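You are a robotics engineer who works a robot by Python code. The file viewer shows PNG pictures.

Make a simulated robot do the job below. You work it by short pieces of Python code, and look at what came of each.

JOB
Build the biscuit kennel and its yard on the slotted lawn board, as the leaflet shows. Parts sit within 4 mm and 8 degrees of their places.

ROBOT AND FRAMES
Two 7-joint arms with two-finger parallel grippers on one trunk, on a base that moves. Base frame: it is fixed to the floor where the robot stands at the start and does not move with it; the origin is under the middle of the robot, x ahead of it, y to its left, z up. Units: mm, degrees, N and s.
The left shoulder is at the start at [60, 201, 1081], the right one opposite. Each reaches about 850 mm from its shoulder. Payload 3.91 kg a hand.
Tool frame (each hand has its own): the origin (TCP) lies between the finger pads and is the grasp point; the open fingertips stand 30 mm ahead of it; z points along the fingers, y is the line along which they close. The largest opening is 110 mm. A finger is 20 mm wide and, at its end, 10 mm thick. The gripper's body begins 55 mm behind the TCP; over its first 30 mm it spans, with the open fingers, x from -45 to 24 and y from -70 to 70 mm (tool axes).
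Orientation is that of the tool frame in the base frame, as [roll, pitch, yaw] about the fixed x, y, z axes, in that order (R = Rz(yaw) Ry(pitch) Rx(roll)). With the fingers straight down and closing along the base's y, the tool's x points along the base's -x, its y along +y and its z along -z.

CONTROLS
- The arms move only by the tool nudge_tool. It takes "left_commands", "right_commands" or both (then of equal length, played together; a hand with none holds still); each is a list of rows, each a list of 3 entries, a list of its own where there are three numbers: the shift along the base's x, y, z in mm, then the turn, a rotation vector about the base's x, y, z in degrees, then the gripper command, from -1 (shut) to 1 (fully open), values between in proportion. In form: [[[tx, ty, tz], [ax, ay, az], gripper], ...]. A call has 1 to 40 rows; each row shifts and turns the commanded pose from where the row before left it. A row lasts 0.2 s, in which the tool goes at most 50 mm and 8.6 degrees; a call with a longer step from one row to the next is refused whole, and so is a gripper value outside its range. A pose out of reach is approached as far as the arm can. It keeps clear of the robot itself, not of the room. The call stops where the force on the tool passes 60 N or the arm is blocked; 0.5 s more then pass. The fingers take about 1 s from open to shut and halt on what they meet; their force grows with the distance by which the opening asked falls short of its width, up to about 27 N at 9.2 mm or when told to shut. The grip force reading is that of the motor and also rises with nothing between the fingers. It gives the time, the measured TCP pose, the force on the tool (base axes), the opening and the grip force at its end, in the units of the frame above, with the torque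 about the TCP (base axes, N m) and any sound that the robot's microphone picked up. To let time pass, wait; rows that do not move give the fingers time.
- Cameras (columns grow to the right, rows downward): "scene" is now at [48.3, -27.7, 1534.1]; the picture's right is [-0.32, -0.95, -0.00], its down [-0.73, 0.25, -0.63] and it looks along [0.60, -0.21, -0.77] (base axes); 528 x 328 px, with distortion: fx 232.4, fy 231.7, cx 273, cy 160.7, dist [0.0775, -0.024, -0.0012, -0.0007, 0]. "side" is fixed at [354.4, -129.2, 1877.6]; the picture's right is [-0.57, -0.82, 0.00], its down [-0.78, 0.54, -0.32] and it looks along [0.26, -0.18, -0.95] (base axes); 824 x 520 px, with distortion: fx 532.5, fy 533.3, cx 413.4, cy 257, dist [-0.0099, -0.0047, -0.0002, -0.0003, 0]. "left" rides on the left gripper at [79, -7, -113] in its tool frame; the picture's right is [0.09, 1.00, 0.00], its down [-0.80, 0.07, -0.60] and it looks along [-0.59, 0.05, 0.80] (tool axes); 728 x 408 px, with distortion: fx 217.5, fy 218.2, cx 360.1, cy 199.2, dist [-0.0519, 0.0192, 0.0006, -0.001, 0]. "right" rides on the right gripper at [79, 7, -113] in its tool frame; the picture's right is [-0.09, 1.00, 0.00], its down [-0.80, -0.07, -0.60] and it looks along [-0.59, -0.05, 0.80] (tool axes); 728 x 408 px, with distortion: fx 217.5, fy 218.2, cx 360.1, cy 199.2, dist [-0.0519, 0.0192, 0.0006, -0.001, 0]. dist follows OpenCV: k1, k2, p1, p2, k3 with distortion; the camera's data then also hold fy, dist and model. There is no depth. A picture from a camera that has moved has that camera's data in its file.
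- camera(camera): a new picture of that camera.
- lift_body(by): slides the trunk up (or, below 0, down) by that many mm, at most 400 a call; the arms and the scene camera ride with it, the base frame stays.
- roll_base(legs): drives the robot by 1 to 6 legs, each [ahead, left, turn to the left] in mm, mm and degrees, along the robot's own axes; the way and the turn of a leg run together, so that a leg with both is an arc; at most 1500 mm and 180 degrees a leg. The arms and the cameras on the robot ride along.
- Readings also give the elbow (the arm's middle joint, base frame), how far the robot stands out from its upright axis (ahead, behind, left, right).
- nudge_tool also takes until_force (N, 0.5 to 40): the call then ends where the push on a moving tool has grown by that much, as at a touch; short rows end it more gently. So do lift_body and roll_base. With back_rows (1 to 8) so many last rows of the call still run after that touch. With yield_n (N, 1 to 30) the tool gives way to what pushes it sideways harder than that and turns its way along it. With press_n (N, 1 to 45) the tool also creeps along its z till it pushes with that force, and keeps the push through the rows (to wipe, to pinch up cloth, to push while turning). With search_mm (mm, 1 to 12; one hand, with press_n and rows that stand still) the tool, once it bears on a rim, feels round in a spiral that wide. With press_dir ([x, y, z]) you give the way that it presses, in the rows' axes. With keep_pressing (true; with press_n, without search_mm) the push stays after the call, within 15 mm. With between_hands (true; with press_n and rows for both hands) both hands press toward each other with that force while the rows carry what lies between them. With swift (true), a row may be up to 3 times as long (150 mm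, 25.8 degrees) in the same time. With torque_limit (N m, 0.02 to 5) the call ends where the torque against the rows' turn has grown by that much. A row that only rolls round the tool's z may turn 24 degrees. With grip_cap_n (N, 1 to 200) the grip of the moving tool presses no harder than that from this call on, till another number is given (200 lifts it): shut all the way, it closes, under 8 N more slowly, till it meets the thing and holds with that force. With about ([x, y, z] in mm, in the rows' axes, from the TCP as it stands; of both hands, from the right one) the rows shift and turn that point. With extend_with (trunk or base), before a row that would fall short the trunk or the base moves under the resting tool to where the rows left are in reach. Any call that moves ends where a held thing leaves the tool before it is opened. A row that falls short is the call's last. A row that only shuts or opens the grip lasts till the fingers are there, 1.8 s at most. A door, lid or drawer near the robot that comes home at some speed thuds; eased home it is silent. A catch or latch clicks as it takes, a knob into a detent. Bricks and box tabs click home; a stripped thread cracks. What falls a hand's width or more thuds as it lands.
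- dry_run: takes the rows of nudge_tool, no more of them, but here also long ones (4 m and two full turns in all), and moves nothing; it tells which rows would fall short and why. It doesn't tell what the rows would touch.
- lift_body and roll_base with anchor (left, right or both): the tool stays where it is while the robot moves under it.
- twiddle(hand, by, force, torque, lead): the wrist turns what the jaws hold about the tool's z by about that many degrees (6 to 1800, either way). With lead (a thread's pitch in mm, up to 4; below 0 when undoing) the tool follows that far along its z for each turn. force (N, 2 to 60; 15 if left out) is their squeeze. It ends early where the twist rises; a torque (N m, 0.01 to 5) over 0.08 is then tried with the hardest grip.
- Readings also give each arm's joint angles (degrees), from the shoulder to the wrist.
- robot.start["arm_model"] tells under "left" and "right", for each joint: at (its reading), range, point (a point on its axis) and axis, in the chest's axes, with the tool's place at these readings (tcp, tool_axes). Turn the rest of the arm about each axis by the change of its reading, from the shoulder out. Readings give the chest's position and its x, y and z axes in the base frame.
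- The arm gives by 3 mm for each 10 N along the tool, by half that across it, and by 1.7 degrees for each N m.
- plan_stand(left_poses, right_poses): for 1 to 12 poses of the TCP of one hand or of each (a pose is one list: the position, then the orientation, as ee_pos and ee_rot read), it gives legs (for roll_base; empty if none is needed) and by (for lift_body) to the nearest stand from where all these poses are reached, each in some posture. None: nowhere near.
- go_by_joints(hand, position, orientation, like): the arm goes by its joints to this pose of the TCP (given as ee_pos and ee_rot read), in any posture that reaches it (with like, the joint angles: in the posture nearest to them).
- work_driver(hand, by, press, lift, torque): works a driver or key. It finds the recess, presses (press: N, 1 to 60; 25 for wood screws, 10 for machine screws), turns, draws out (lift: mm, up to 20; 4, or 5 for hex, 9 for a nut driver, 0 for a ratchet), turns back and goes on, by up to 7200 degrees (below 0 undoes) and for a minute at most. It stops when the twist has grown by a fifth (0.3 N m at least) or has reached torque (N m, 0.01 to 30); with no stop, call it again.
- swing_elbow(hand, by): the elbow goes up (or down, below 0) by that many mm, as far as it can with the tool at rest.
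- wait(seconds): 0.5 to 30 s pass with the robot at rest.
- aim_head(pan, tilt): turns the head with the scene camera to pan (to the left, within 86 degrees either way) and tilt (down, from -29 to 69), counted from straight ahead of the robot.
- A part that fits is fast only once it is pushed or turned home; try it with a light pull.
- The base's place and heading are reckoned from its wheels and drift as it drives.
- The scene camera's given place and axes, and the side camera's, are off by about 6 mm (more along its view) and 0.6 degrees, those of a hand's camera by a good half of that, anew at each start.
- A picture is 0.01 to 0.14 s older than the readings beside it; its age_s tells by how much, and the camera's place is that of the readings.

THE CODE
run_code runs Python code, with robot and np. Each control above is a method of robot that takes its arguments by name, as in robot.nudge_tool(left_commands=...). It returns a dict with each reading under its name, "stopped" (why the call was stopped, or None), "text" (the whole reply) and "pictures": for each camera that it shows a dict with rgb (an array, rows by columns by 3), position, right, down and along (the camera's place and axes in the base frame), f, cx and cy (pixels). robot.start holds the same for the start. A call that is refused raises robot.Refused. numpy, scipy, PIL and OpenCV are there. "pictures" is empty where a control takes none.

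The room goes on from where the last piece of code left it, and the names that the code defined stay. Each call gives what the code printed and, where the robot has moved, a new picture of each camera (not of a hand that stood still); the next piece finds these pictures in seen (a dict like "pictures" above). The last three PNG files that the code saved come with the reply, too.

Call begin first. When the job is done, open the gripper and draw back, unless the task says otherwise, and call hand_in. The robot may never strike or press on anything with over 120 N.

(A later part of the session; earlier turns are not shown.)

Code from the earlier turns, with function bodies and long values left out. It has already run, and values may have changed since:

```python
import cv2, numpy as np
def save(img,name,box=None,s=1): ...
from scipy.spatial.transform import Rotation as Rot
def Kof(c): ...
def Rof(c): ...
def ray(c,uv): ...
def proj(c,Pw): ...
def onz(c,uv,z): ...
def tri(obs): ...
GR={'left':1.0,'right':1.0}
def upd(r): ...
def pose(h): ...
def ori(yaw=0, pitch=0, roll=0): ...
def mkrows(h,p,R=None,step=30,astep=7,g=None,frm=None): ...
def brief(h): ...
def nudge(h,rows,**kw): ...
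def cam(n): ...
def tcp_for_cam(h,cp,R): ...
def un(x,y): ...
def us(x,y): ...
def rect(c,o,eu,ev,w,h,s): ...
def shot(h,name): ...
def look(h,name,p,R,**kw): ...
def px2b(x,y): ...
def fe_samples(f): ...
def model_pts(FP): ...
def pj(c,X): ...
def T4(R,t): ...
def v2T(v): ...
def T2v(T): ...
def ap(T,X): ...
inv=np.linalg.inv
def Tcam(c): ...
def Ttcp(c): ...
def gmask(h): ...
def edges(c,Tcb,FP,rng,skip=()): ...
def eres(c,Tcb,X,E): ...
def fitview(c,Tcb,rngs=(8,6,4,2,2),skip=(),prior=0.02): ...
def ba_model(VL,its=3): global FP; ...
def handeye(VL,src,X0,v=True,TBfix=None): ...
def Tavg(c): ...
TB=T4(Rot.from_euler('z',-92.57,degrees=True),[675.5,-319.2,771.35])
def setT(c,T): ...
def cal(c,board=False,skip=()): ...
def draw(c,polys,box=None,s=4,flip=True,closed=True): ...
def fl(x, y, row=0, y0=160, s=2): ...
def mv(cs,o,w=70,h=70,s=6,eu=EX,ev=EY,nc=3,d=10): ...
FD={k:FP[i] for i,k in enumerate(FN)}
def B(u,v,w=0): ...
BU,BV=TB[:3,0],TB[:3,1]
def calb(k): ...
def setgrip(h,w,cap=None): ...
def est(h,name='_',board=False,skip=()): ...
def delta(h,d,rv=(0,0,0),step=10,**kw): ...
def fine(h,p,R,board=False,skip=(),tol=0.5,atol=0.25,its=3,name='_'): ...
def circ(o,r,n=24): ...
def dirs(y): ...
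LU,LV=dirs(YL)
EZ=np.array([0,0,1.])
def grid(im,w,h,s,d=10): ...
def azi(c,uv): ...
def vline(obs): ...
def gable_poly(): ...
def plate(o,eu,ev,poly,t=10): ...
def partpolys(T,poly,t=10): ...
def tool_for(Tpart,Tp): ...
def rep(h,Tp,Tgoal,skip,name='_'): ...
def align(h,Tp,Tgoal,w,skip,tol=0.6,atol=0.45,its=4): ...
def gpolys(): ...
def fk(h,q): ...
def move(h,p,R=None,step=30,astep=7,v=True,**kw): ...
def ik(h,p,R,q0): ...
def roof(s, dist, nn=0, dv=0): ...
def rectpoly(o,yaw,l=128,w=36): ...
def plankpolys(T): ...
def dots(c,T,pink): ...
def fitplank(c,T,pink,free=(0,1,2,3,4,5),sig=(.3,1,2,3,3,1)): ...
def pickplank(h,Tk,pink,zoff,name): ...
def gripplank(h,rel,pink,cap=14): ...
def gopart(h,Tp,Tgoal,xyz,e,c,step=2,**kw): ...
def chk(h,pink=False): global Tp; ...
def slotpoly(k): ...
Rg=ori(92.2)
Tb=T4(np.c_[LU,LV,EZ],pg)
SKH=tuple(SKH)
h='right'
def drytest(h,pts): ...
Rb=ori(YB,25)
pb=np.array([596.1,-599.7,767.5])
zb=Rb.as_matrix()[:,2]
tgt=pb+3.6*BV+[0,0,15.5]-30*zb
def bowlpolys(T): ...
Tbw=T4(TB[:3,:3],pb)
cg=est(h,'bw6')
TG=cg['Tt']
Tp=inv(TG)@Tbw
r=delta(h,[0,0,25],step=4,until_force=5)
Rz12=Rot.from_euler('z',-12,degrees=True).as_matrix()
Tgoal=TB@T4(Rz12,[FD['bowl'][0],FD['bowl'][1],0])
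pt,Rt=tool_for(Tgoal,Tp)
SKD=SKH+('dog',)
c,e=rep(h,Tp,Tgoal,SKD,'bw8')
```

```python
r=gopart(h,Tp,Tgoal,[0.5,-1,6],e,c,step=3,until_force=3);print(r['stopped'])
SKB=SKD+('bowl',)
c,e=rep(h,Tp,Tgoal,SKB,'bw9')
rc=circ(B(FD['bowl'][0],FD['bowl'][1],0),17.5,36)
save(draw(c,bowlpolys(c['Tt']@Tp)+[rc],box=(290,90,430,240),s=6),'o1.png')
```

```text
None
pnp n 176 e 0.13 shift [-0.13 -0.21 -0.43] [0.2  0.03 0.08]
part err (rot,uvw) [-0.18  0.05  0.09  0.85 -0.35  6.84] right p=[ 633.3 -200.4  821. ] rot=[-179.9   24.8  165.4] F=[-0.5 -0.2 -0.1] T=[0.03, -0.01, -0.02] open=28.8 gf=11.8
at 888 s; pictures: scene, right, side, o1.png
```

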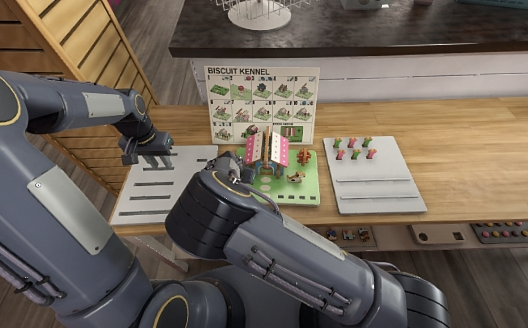

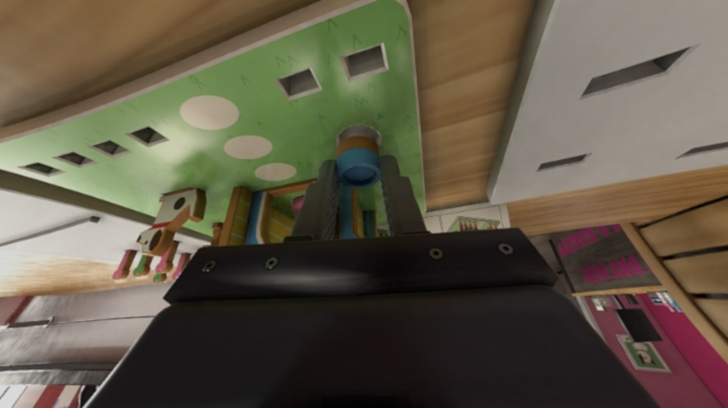

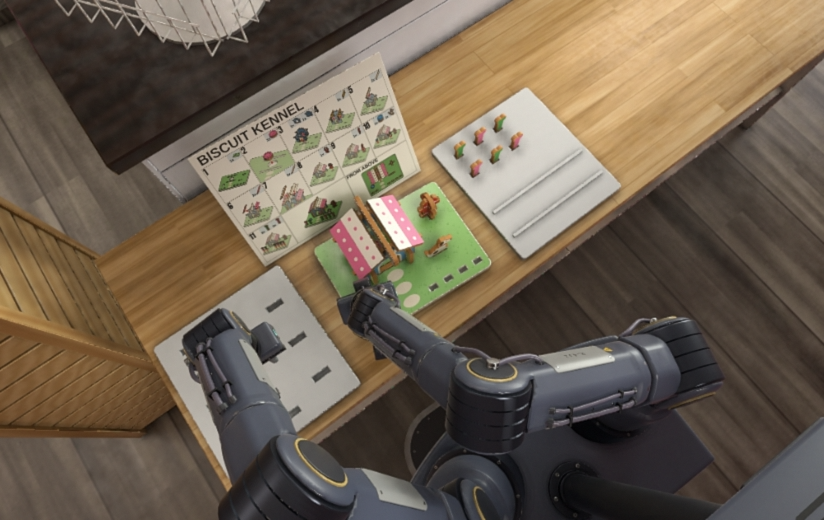

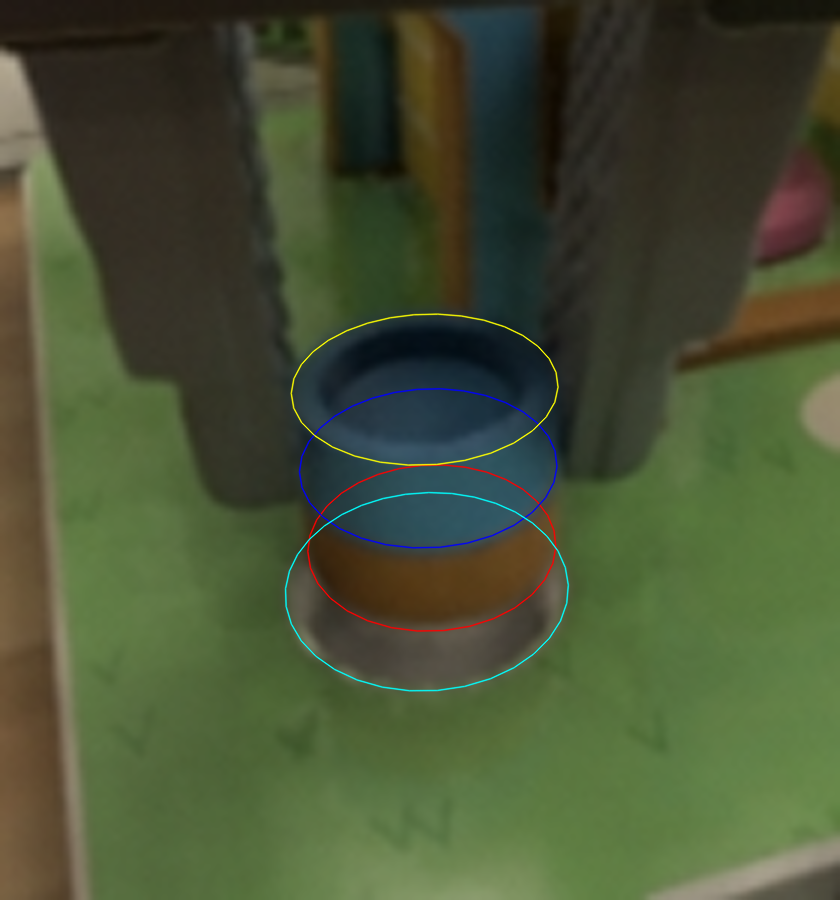

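```python
r=gopart(h,Tp,Tgoal,[0.3,0,2],e,c,step=1.5,until_force=3);print(r['stopped'])
r=delta(h,[0,0,-12],step=1.5,until_force=3);print(r['stopped'])
c,e=rep(h,Tp,Tgoal,SKB,'bw10')
save(draw(c,bowlpolys(c['Tt']@Tp)+[rc],box=(290,90,430,240),s=6),'o1.png')
```

```text
None
None
pnp n 128 e 0.15 shift [-0.38  0.87  0.1 ] [0.22 0.1  0.11]
part err (rot,uvw) [-0.16  0.07  0.12  0.12 -0.71 -9.83] right p=[ 633.  -200.9  803.7] rot=[-179.9   24.9  165.4] F=[ 0.1 -0.8  2.6] T=[-0.02, 0.01, 0.04] open=28.9 gf=12.8
at 892 s; pictures: scene, right, side, o1.png
```

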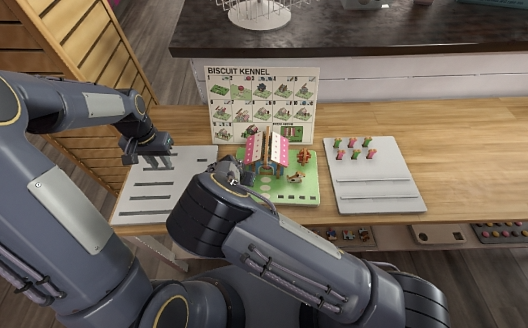

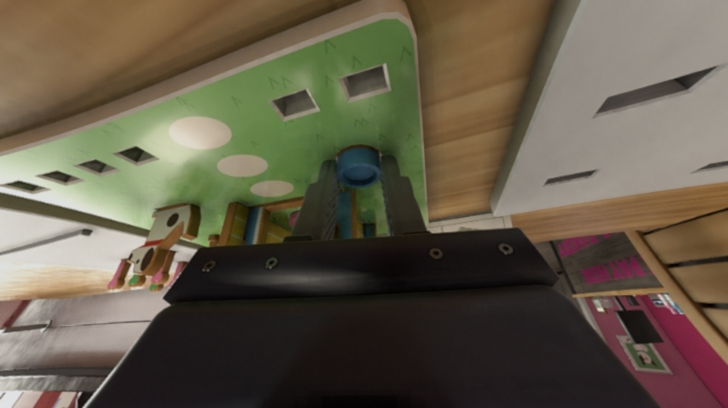

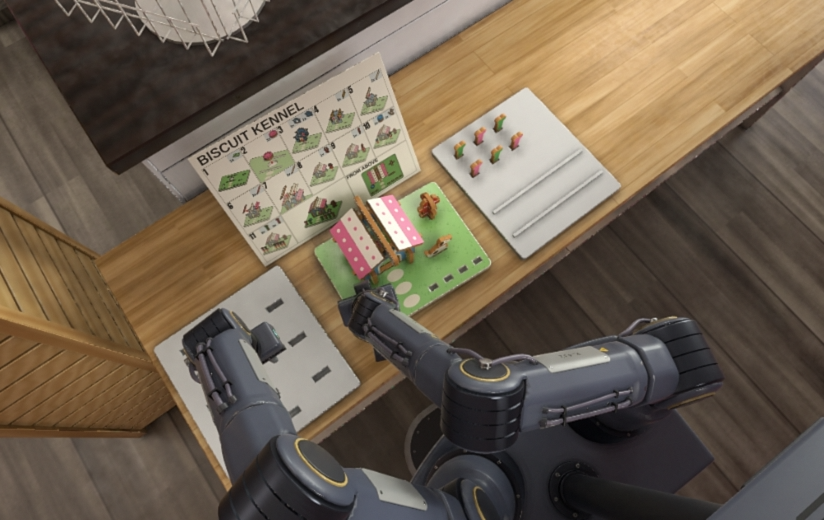

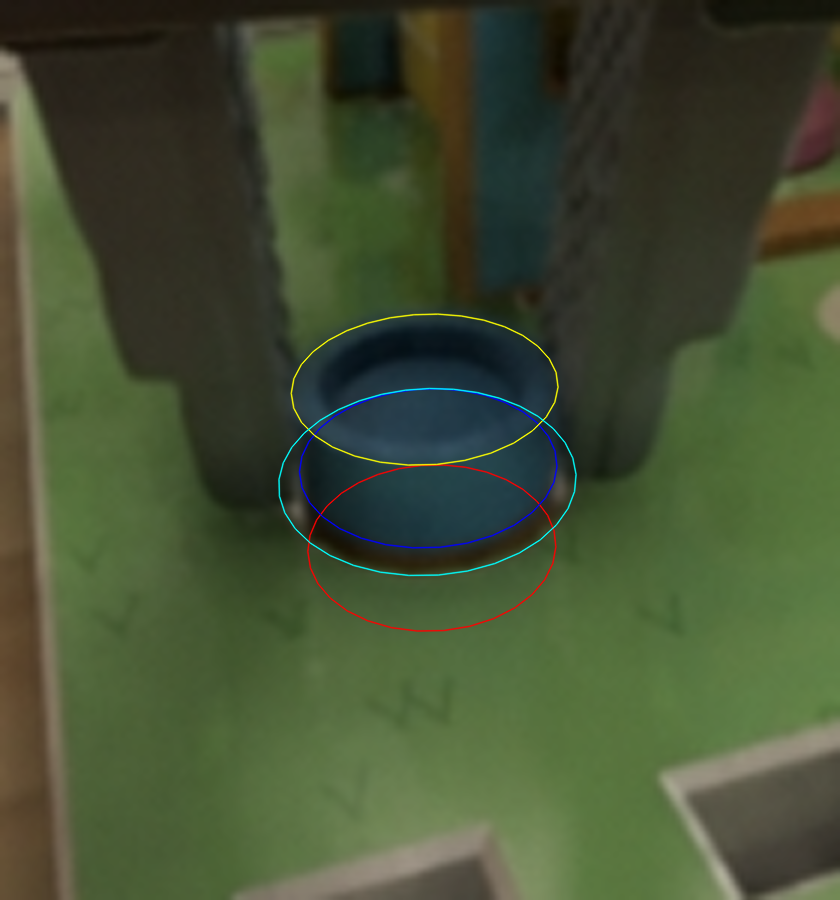

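```python
r=setgrip(h,39);print(brief(h))
c1=est(h,'bw11',True,SKB)
r=delta(h,-Rt.as_matrix()[:,2]*35,step=4,until_force=3);print(r['stopped'],brief(h))
c=est(h,'bw12',True,SKB)
TBW=TB@T4(np.eye(3),[FD['bowl'][0],FD['bowl'][1],-12])
save(np.hstack([draw(cc,bowlpolys(TBW)[1:]+[rc],box=(310,90,410,220),s=6) for cc in (c1,c)]),'o1.png')
```

```text
right p=[ 632.5 -200.9  803.8] rot=[-179.8   24.8  165.4] F=[-1.1 -1.1  2.2] T=[0.03, -0.01, 0.03] open=38.7 gf=0.0
pnp n 129 e 0.14 shift [-0.42  0.89  0.17] [0.2  0.03 0.14]
None right p=[ 620.6 -197.5  834.6] rot=[-179.8   24.8  165.4] F=[-0.5 -0.9  0.1] T=[-0.01, 0.01, 0.01] open=38.8 gf=0.0
pnp n 174 e 0.14 shift [-0.98 -0.02  0.87] [ 0.17 -0.05  0.13]
at 896 s; pictures: scene, right, side, o1.png
```

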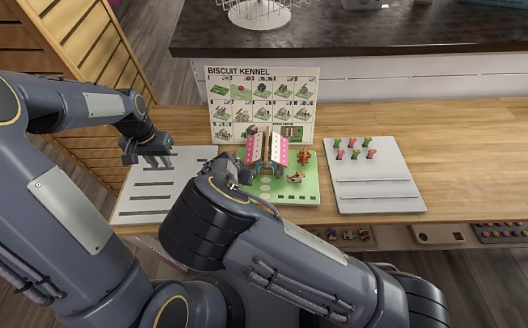

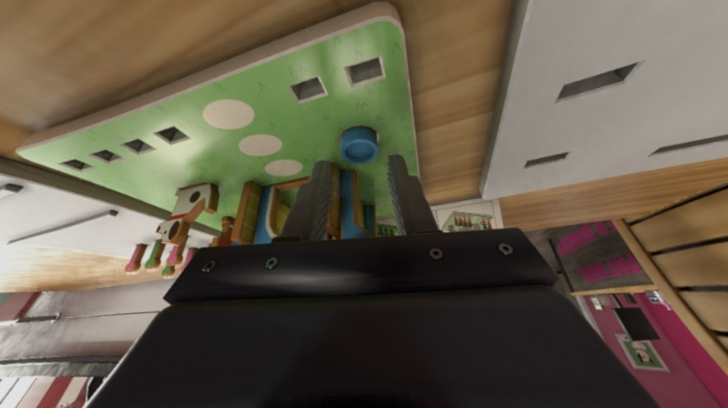

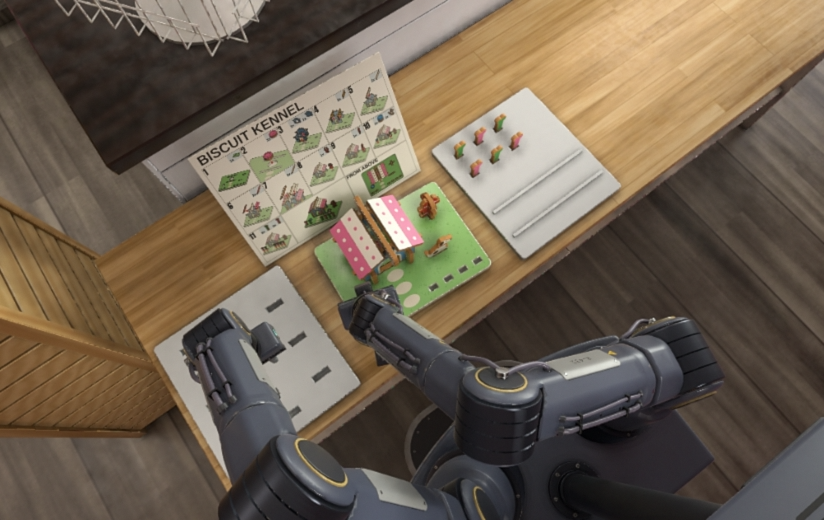

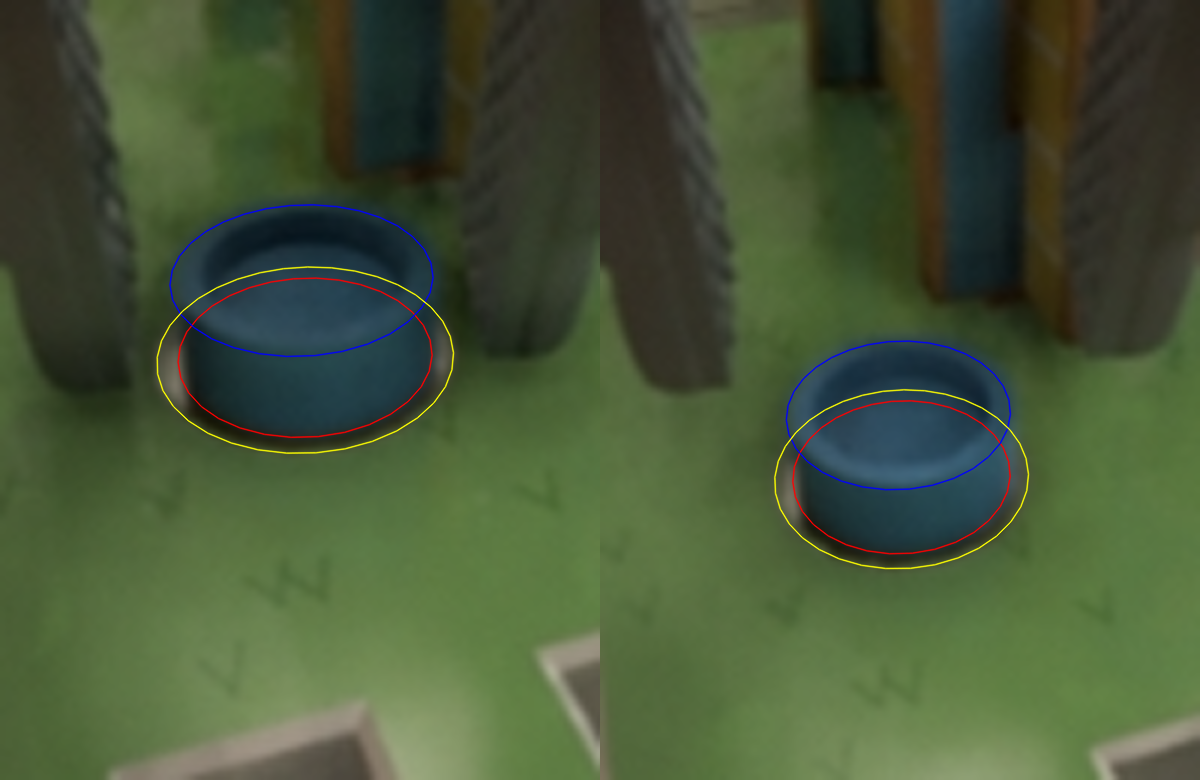

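```python
move(h,[570,-205,900],Rt,step=15)
move(h,[590,-590,910],Rb,step=30)
move(h,[735,-630,880],ori(2.2,15),step=20)
cf0=est(h,'fb0')
move(h,[780,-630,890],ori(2.2,0),step=20)
cf1=est(h,'fb1')
setgrip(h,34)
move(h,[782,-640,890],ori(92.2,0),step=20)
cf2=est(h,'fb2')
FS=np.array([[750.5,-573],[753,-633],[755,-693],[810,-571],[812.5,-630],[815,-690]])
FS=np.c_[FS,np.full(6,767.5)]
save(np.vstack([np.hstack([mv([cf0],FS[i]-5*LV+[0,0,22],44,70,5,LU,EZ,1) for i in range(6)]),np.hstack([mv([cf1],FS[i]-5*LV+[0,0,22],44,70,5,LU,EZ,1) for i in range(6)])]),'o1.png')
save(cf0['rgb'][::-1,::-1].copy(),'o2.png',box=(214,200,514,380),s=4)
```

```text
right p=[ 567.1 -205.2  900.2] rot=[-179.9   24.9  165.4] F=[0.4 0.3 0.8] T=[0.0, -0.01, 0.0] open=38.8 gf=0.0 err [-2.9 -0.2  0.2]
right p=[ 591.8 -590.7  908.8] rot=[179.6  24.9 177.3] F=[ 0.4 -0.3 -0.2] T=[-0.01, -0.03, -0.01] open=38.8 gf=0.2 err [ 1.8 -0.7 -1.2]
right p=[ 736.2 -629.5  881. ] rot=[ 180.    15.2 -177.9] F=[ 0.1 -0.3 -0.6] T=[-0.01, 0.0, -0.03] open=38.8 gf=0.0 err [1.2 0.5 1. ]
right p=[ 781.4 -631.5  889.8] rot=[ 180.     0.  -177.8] F=[ 0.   0.7 -0.2] T=[-0.03, -0.04, -0.01] open=38.8 gf=0.1 err [ 1.4 -1.5 -0.2]
right p=[ 781.5 -641.3  889.9] rot=[-179.8    0.   -87.9] F=[ 0.5 -0.4  0.4] T=[-0.01, 0.0, -0.05] open=33.9 gf=0.0 err [-0.5 -1.3 -0.1]
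at 910 s; pictures: scene, right, side, o1.png, o2.png
```

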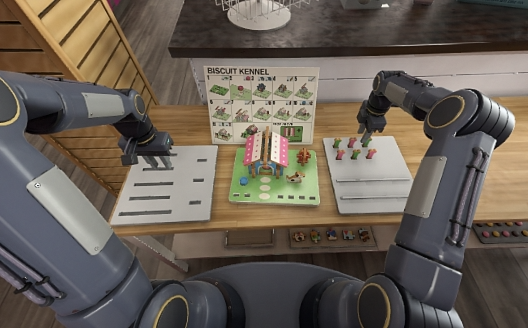

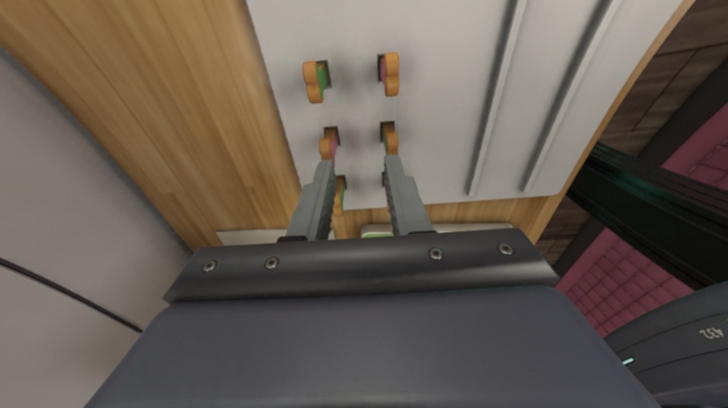

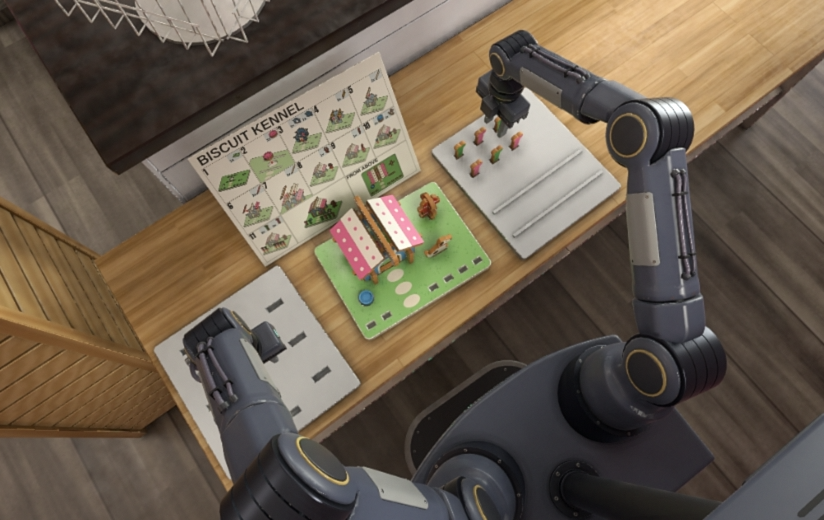

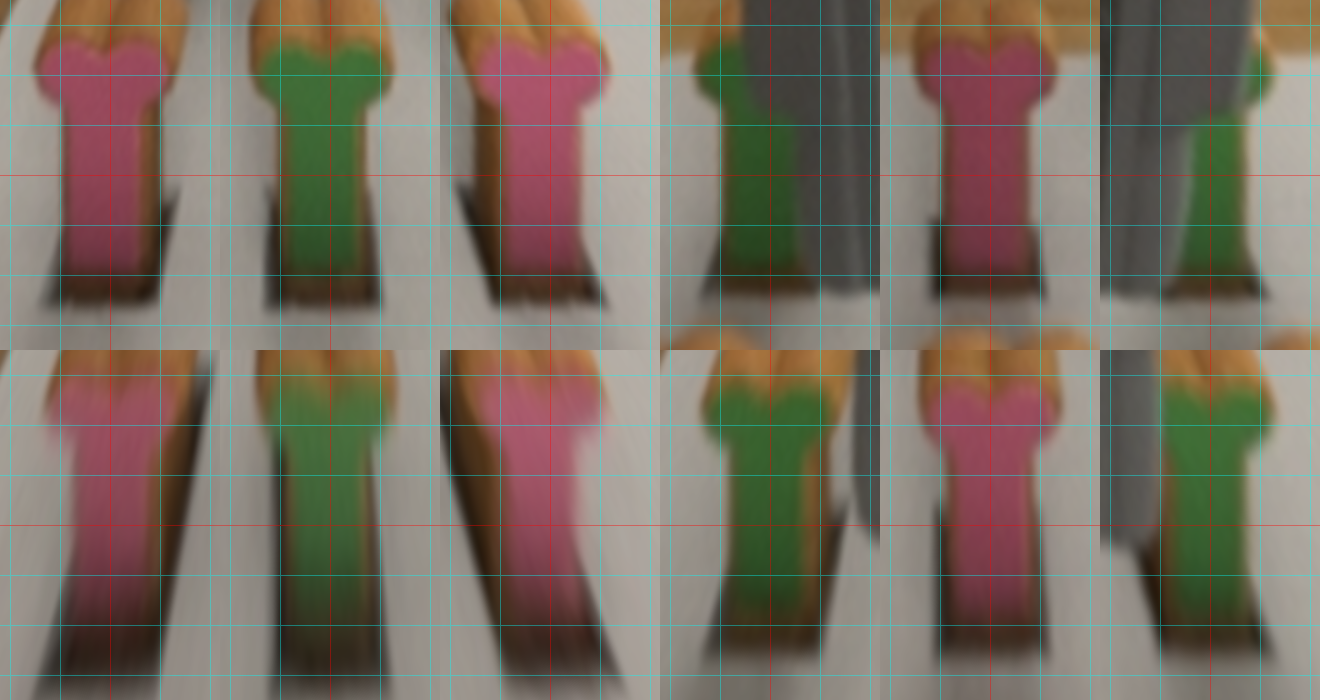

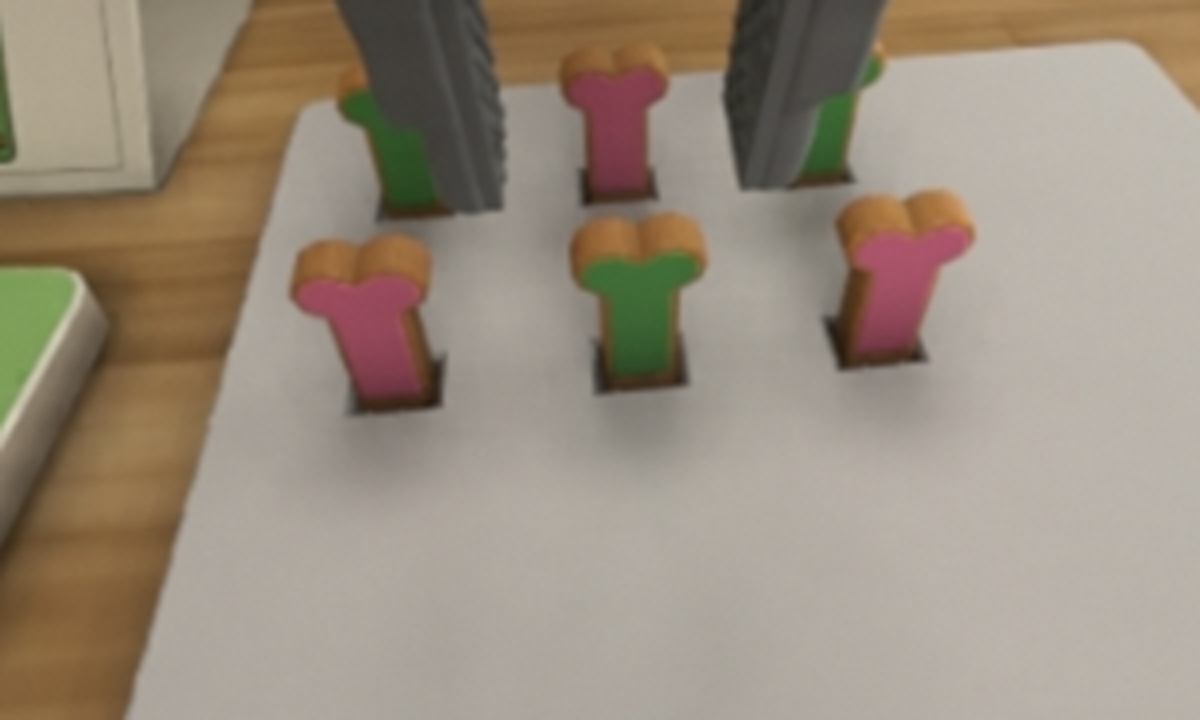

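```python
aa=np.radians(np.linspace(-75,160,10))
half=np.vstack([[[9,-12]],np.c_[7+7.5*np.cos(aa),42.5+7.5*np.sin(aa)]])
FB=np.vstack([half,(half*[-1,1])[::-1]])
FS2=FS-1.5*LU
def bT(p): return T4(np.c_[LU,LV,EZ],p)
def allb(cc,box,s=5):
    pol=[]
    for p in FS2: pol+=[q for q in partpolys(bT(p),np.maximum(FB,[-99,0]))]
    o=cv2.resize(cc['rgb'][box[1]:box[3],box[0]:box[2]],None,fx=s,fy=s,interpolation=cv2.INTER_CUBIC)
    for i,p in enumerate(pol):
        q=((proj(cc,p)-box[:2]+.5)*s-.5)
        cv2.polylines(o,[(q*16).round().astype(np.int32)],True,[(255,0,0),(0,0,255)][i%2],1,cv2.LINE_AA,4)
    return o[::-1,::-1].copy()
save(allb(cf2,(290,40,420,220),6),'o1.png');save(allb(cf0,(260,90,460,210),6),'o2.png');save(allb(cf1,(250,50,470,190),6),'o3.png')
```

```text
at 910 s; pictures: o1.png, o2.png, o3.png
```

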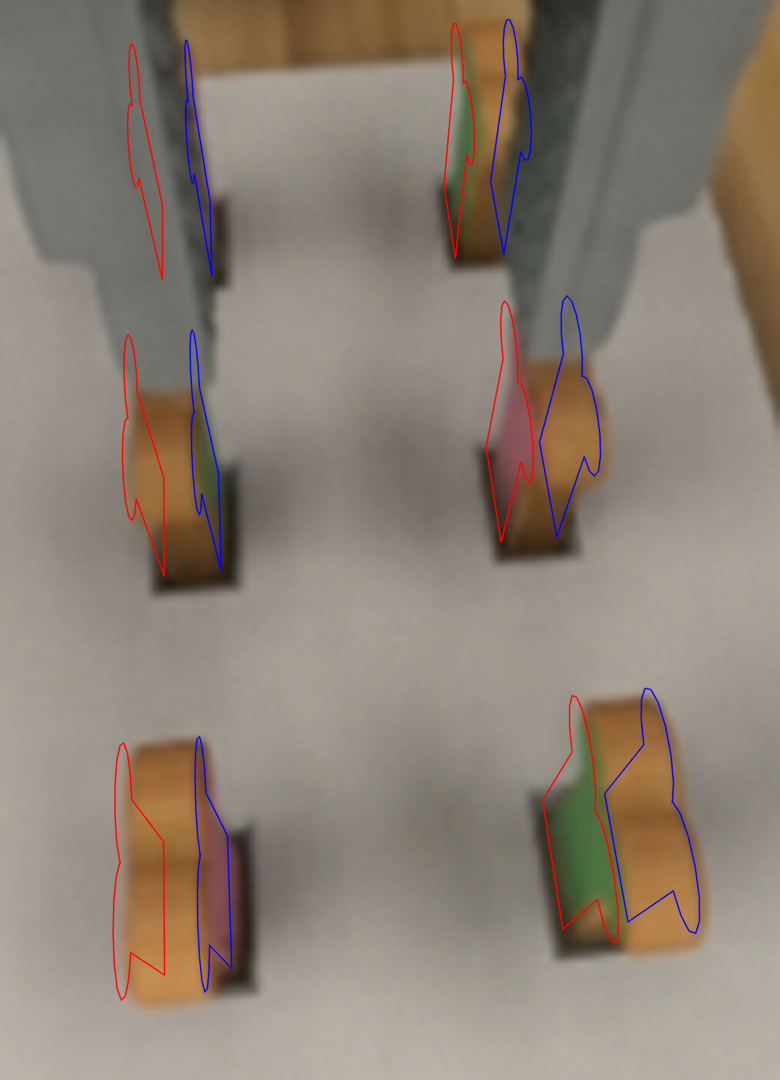

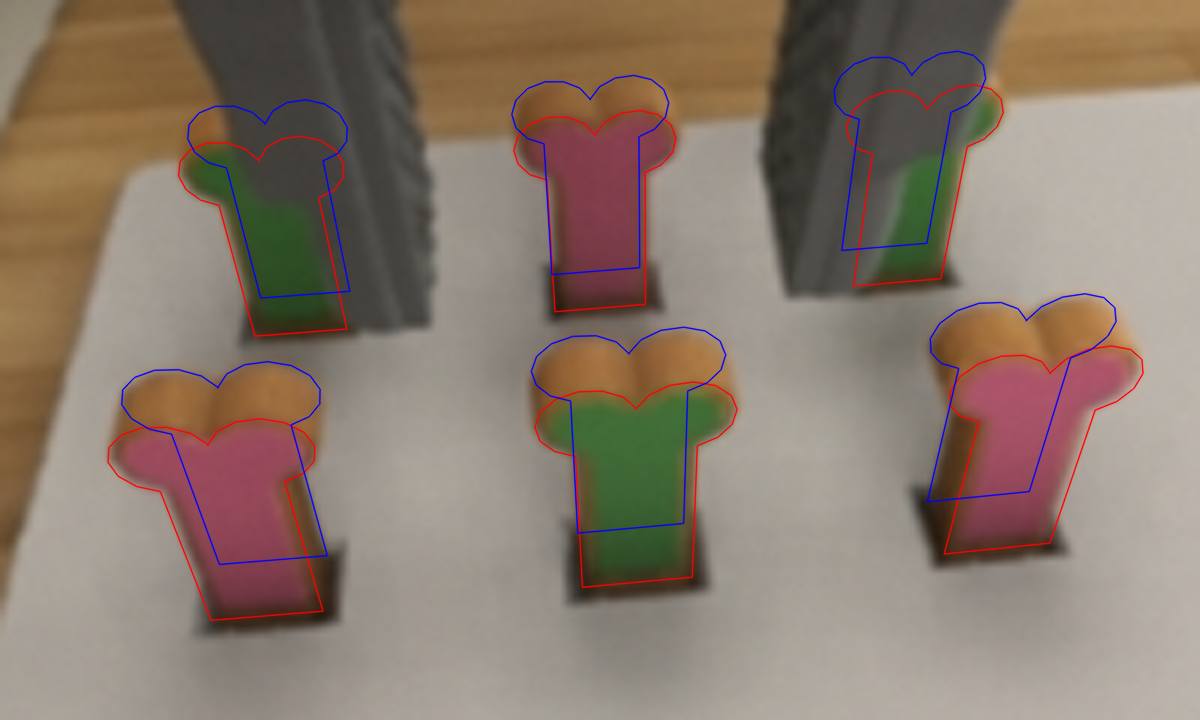

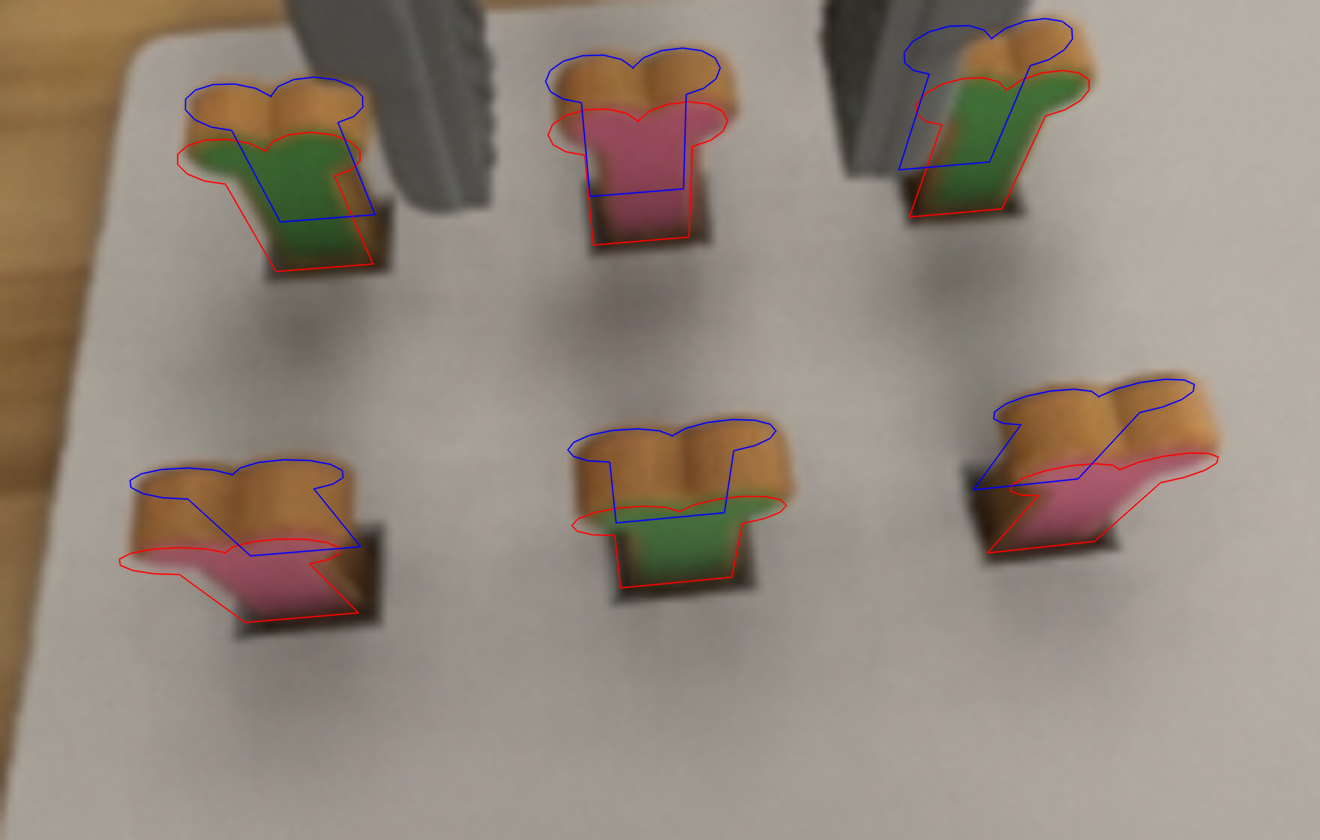

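```python
FS3=FS-0.6*LU+0.8*LV
BOX=(305,95,415,225)
def rerr(R,c): return (R*Rot.from_matrix(c['Tt'][:3,:3]).inv()).as_rotvec(degrees=True)
def approach(i,pit=0):
    global Rg,tgt,Tb,c
    Rg=ori(92.2,pit);Tb=bT(FS3[i]);z=Rg.as_matrix()[:,2]
    tgt=FS3[i]+[0,0,28]-30*z-(2 if pit else 0)*LU
    if abs(GR[h]-(30/55-1))>.01: setgrip(h,30)
    move(h,tgt+[0,0,40],Rg,step=20)
    c0=est(h,'fa0');d=tgt-c0['Tt'][:3,3];print('hover',-d)
    r=delta(h,d*[.7,.7,1],rerr(Rg,c0)*.6,step=4,until_force=3);print(r['stopped'])
    c=est(h,'fa1');d=tgt-c['Tt'][:3,3];print('down',-d,-rerr(Rg,c))
    save(np.hstack([draw(cc,partpolys(Tb,FB),box=BOX,s=6) for cc in (c0,c)]),'o1.png')
approach(0)
```

```text
right p=[ 751.  -571.9  865.2] rot=[180.    0.  -87.8] F=[ 0.1  0.3 -0.5] T=[-0.03, 0.02, -0.01] open=30.1 gf=0.1 err [-0.28  0.47 -0.3 ]
hover [ 0.03  0.16 40.25]
None
down [-1.64 -0.93 -1.23] [ 0.01  0.09 -0.03]
at 915 s; pictures: scene, right, side, o1.png
```

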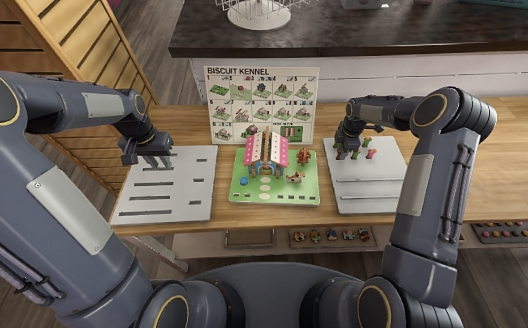

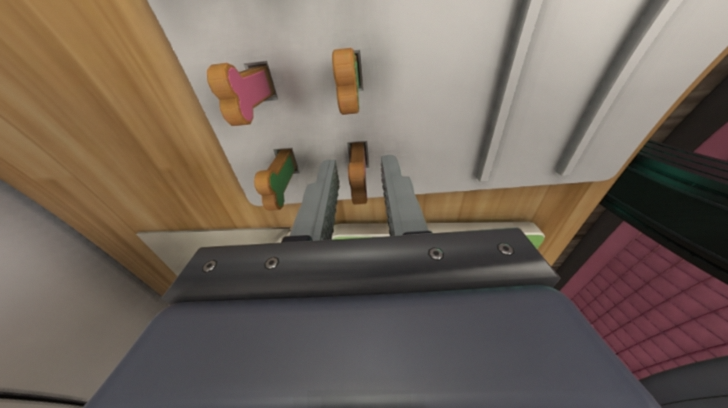

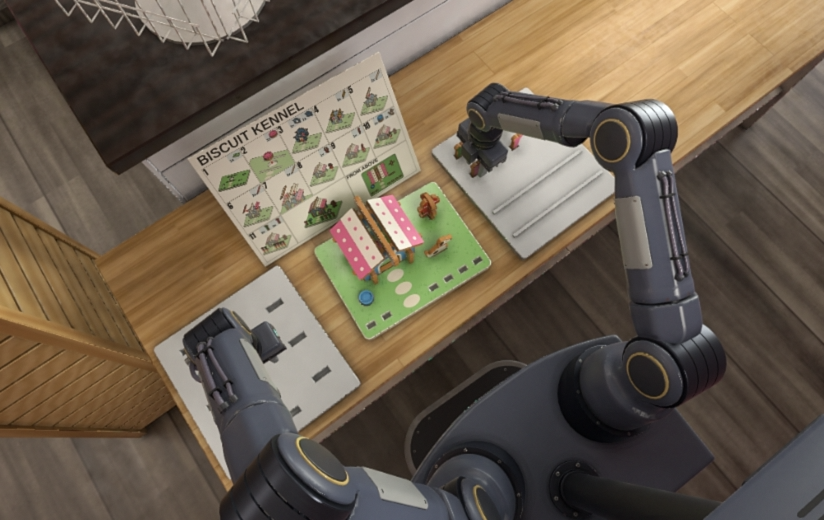

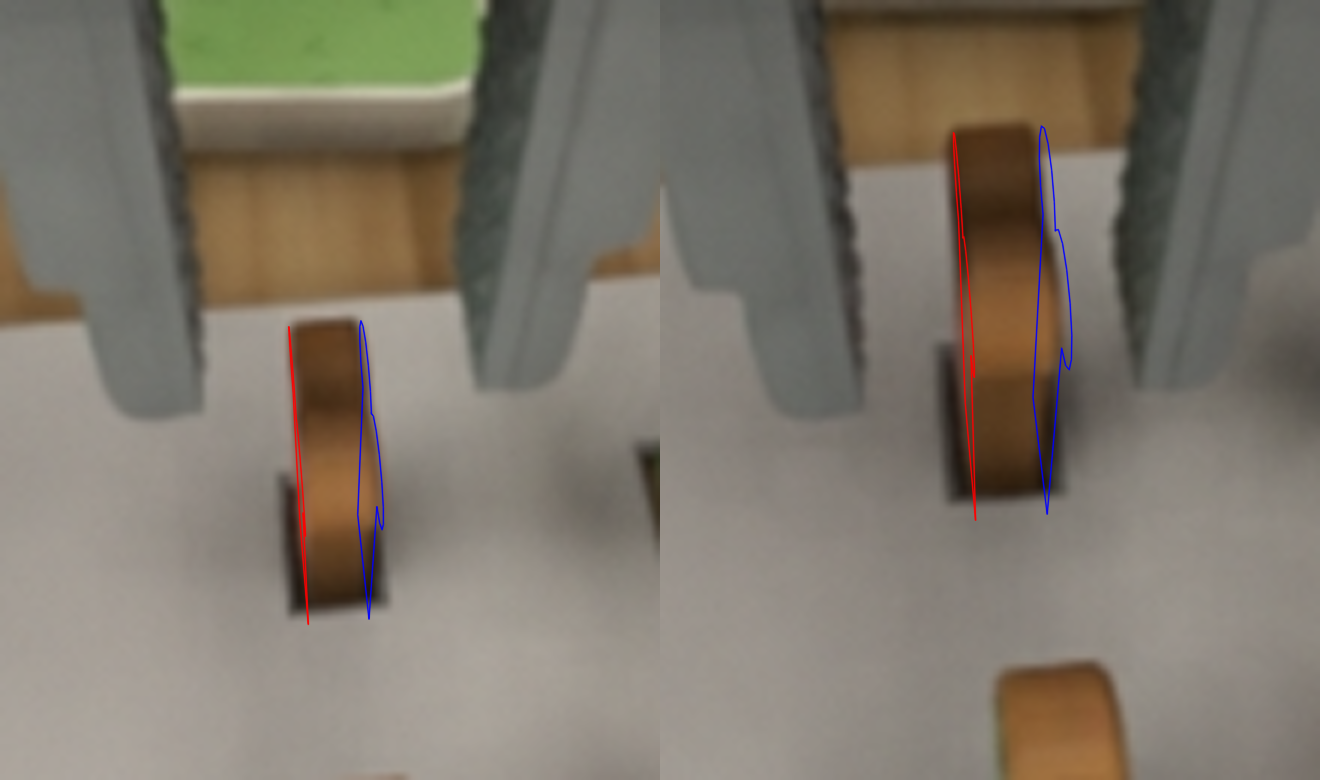

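```python
def grab(dx=0,pit=0):
    global Tp,TG,cg
    if dx: delta(h,dx*LV,step=2)
    r=setgrip(h,0,cap=14);print(brief(h))
    cg=est(h,'fg0');TG=cg['Tt'];T2=inv(TG)@Tb;print('Tp raw',T2[:3,3],brief(h))
    # the plate lies flat between the pads
    ey=np.array([0,-1.,0]);ez=T2[:3,2]*[1,0,1];ez/=np.linalg.norm(ez)
    Tp=T4(np.c_[np.cross(ey,ez),ey,ez],T2[:3,3]*[1,0,1])
    r=delta(h,[0,0,20],step=3,until_force=6);print(r['stopped'],brief(h))
    if r['stopped']: raise RuntimeError('lift stopped')
    r=delta(h,[0,0,80],step=20)
def carry(k,skip):
    global Tgoal,pt,Rt,c,e
    Tgoal=TB@T4(np.eye(3),[FD[k][0],FD[k][1],0]);pt,Rt=tool_for(Tgoal,Tp)
    p,_=pose(h)
    move(h,[570,min(p[1],-575),930],Rt,step=30)
    move(h,[570,pt[1],925],Rt,step=30)
    move(h,pt+[0,0,42],Rt,step=12)
    c,e=rep(h,Tp,Tgoal,skip,'fc0')
    save(np.hstack([draw(cg,partpolys(TG@Tp,FB),box=BOX,s=6),draw(c,partpolys(c['Tt']@Tp,FB)+[slotpoly(k)],box=BOX,s=6)]),'o1.png')
grab(0.6)
SKF=SKB
carry('f0',SKF)
```

```text
right p=[ 749.5 -573.4  824.3] rot=[180.    0.1 -87.8] F=[-0.4  0.2  0.2] T=[0.03, 0.0, -0.01] open=9.3 gf=15.1
Tp raw [-0.61 -1.5  56.66] right p=[ 749.5 -573.4  824.2] rot=[180.    0.1 -87.8] F=[ 0.2 -0.4  1.1] T=[-0.01, -0.01, 0.0] open=9.3 gf=15.8
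None right p=[ 750.4 -573.9  843.3] rot=[180.    0.2 -87.8] F=[-0.5 -0.1 -1.4] T=[-0.02, -0.01, 0.0] open=9.3 gf=15.0
right p=[ 569.6 -575.8  927.8] rot=[-179.9    0.   -92.7] F=[ 0.2 -0.3 -0.1] T=[-0.03, 0.01, -0.01] open=9.3 gf=14.9 err [-0.4 -0.8 -2.2]
right p=[ 570.2 -181.6  923.8] rot=[-179.8    0.1  -92.5] F=[-0.5  0.3  0.1] T=[-0.03, 0.0, 0.01] open=9.3 gf=14.8 err [ 0.2  -1.33 -1.2 ]
right p=[ 586.3 -177.3  871.1] rot=[180.   -0.1 -92.6] F=[-0.4  0.7 -1.1] T=[0.02, -0.02, 0.0] open=9.3 gf=15.2 err [-0.51  2.97  1.09]
pnp n 94 e 0.13 shift [ 1.04 -1.17  0.94] [ 0.2   0.32 -0.02]
part err (rot,uvw) [-0.29  0.02 -0.02 -1.85 -0.15 43.9 ] right p=[ 586.3 -177.8  871.3] rot=[180.    0.  -92.6] F=[ 0.4 -0.3  0.7] T=[-0.03, -0.03, 0.0] open=9.3 gf=14.9
at 928 s; pictures: scene, right, side, o1.png
```

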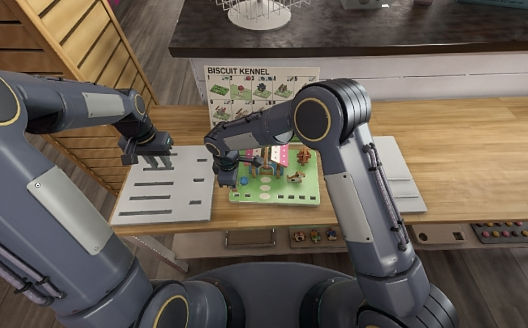

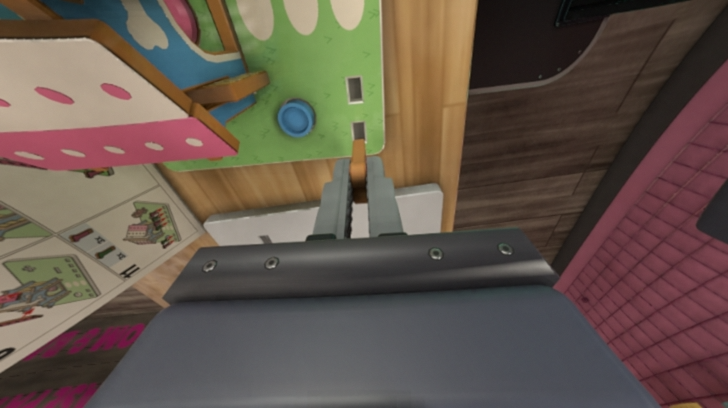

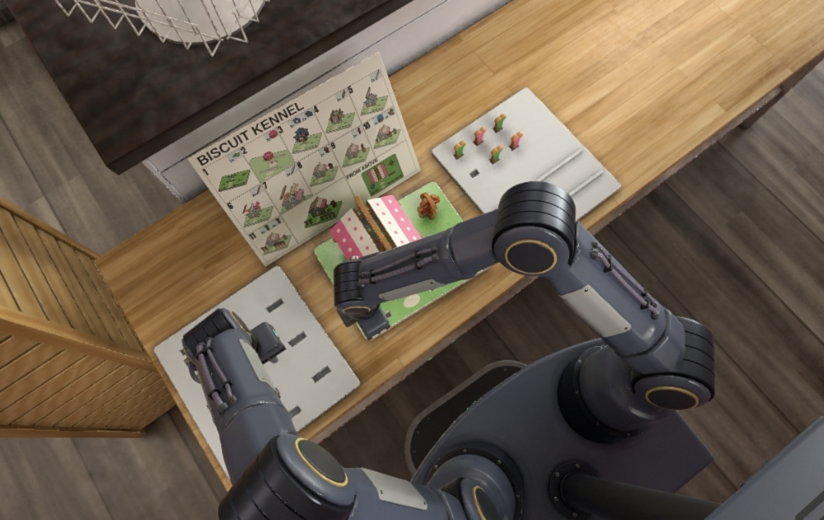

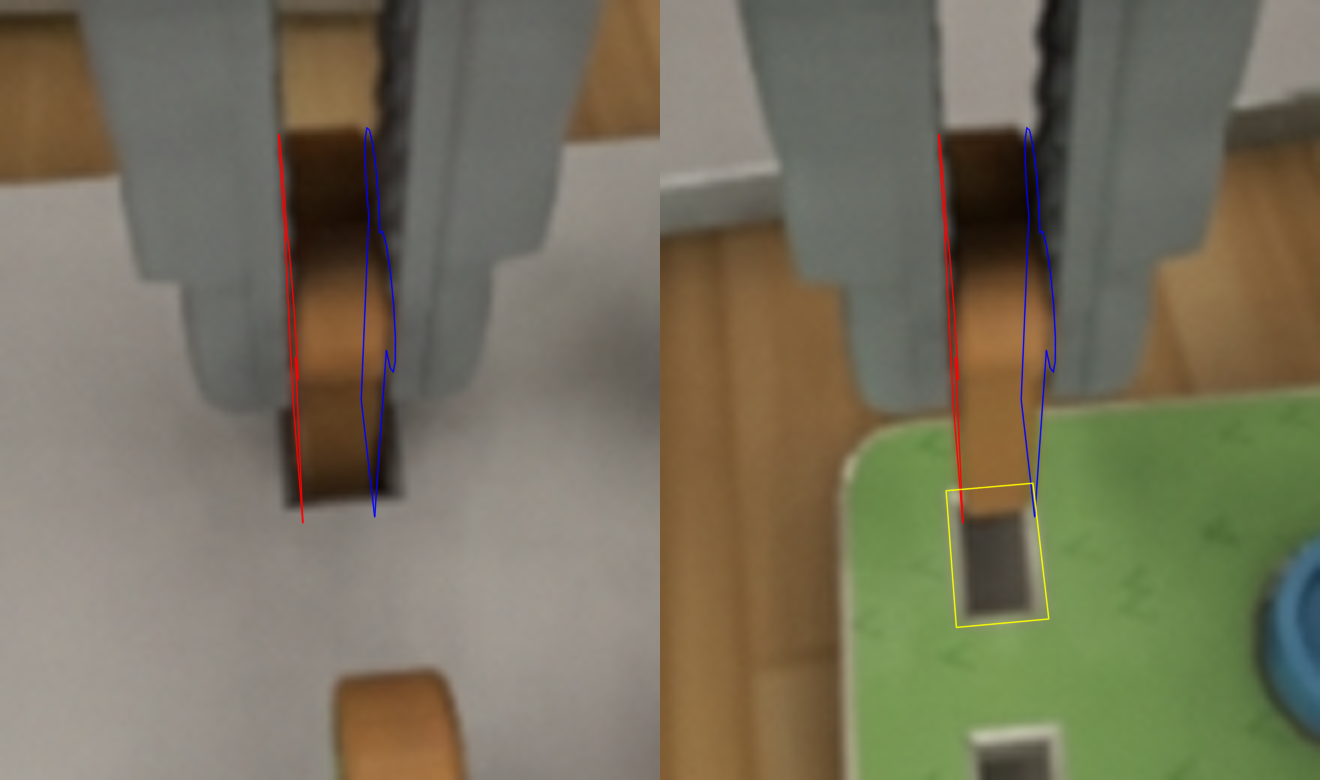

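```python
def insert(k,skip,bias=(0,0)):
    global c,e
    d=Tgoal[:3,:3]@np.array([(bias[0]-e[3])*.7,(bias[1]-e[4])*.7,16.5-e[5]])
    r=delta(h,d,rerr(Rt,c)*.5,step=3,until_force=3);print(r['stopped'])
    for it in range(4):
        c,e=rep(h,Tp,Tgoal,skip+(k,),'fi0')
        er=e[3:5]-bias
        if np.abs(er).max()<0.9 or it==3: break
        r=delta(h,Tgoal[:3,:3]@np.array([-er[0]*.55,-er[1]*.55,0]),step=1,until_force=3)
    c0=c
    r=delta(h,[0,0,-e[5]-2.5],step=1.5,until_force=3.5);print(r['stopped'] and r['stopped'][:40])
    c,e=rep(h,Tp,Tgoal,skip+(k,),'fi1')
    save(np.hstack([draw(cc,partpolys(cc['Tt']@Tp,FB)+[slotpoly(k)],box=BOX,s=6) for cc in (c0,c)]),'o1.png')
insert('f0',SKF)
```

```text
None
pnp n 73 e 0.12 shift [-0.27 -0.61  1.06] [0.03 0.11 0.05]
part err (rot,uvw) [-0.06 -0.05  0.   -0.76 -0.4  17.13] right p=[ 586.8 -179.5  844.4] rot=[180.    0.  -92.6] F=[ 0.1  0.1 -0.5] T=[-0.02, 0.01, 0.01] open=9.3 gf=15.0
STOPPED: stopped in row 8 (right hand): the force on the tool changed by as much as was asked; the commanded pose now lies on the row's line, as far along as the tool got
stopped in row 8 (right hand): the force
pnp n 72 e 0.09 shift [ 0.19 -0.52  0.91] [0.19 0.28 0.07]
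part err (rot,uvw) [-0.21 -0.04  0.01 -0.45 -0.2  10.1 ] right p=[ 586.9 -179.3  837.6] rot=[-179.9   -0.1  -92.6] F=[-0.1 -0.9  0.6] T=[-0.04, -0.02, 0.01] open=9.3 gf=15.2
at 934 s; pictures: scene, right, side, o1.png
```

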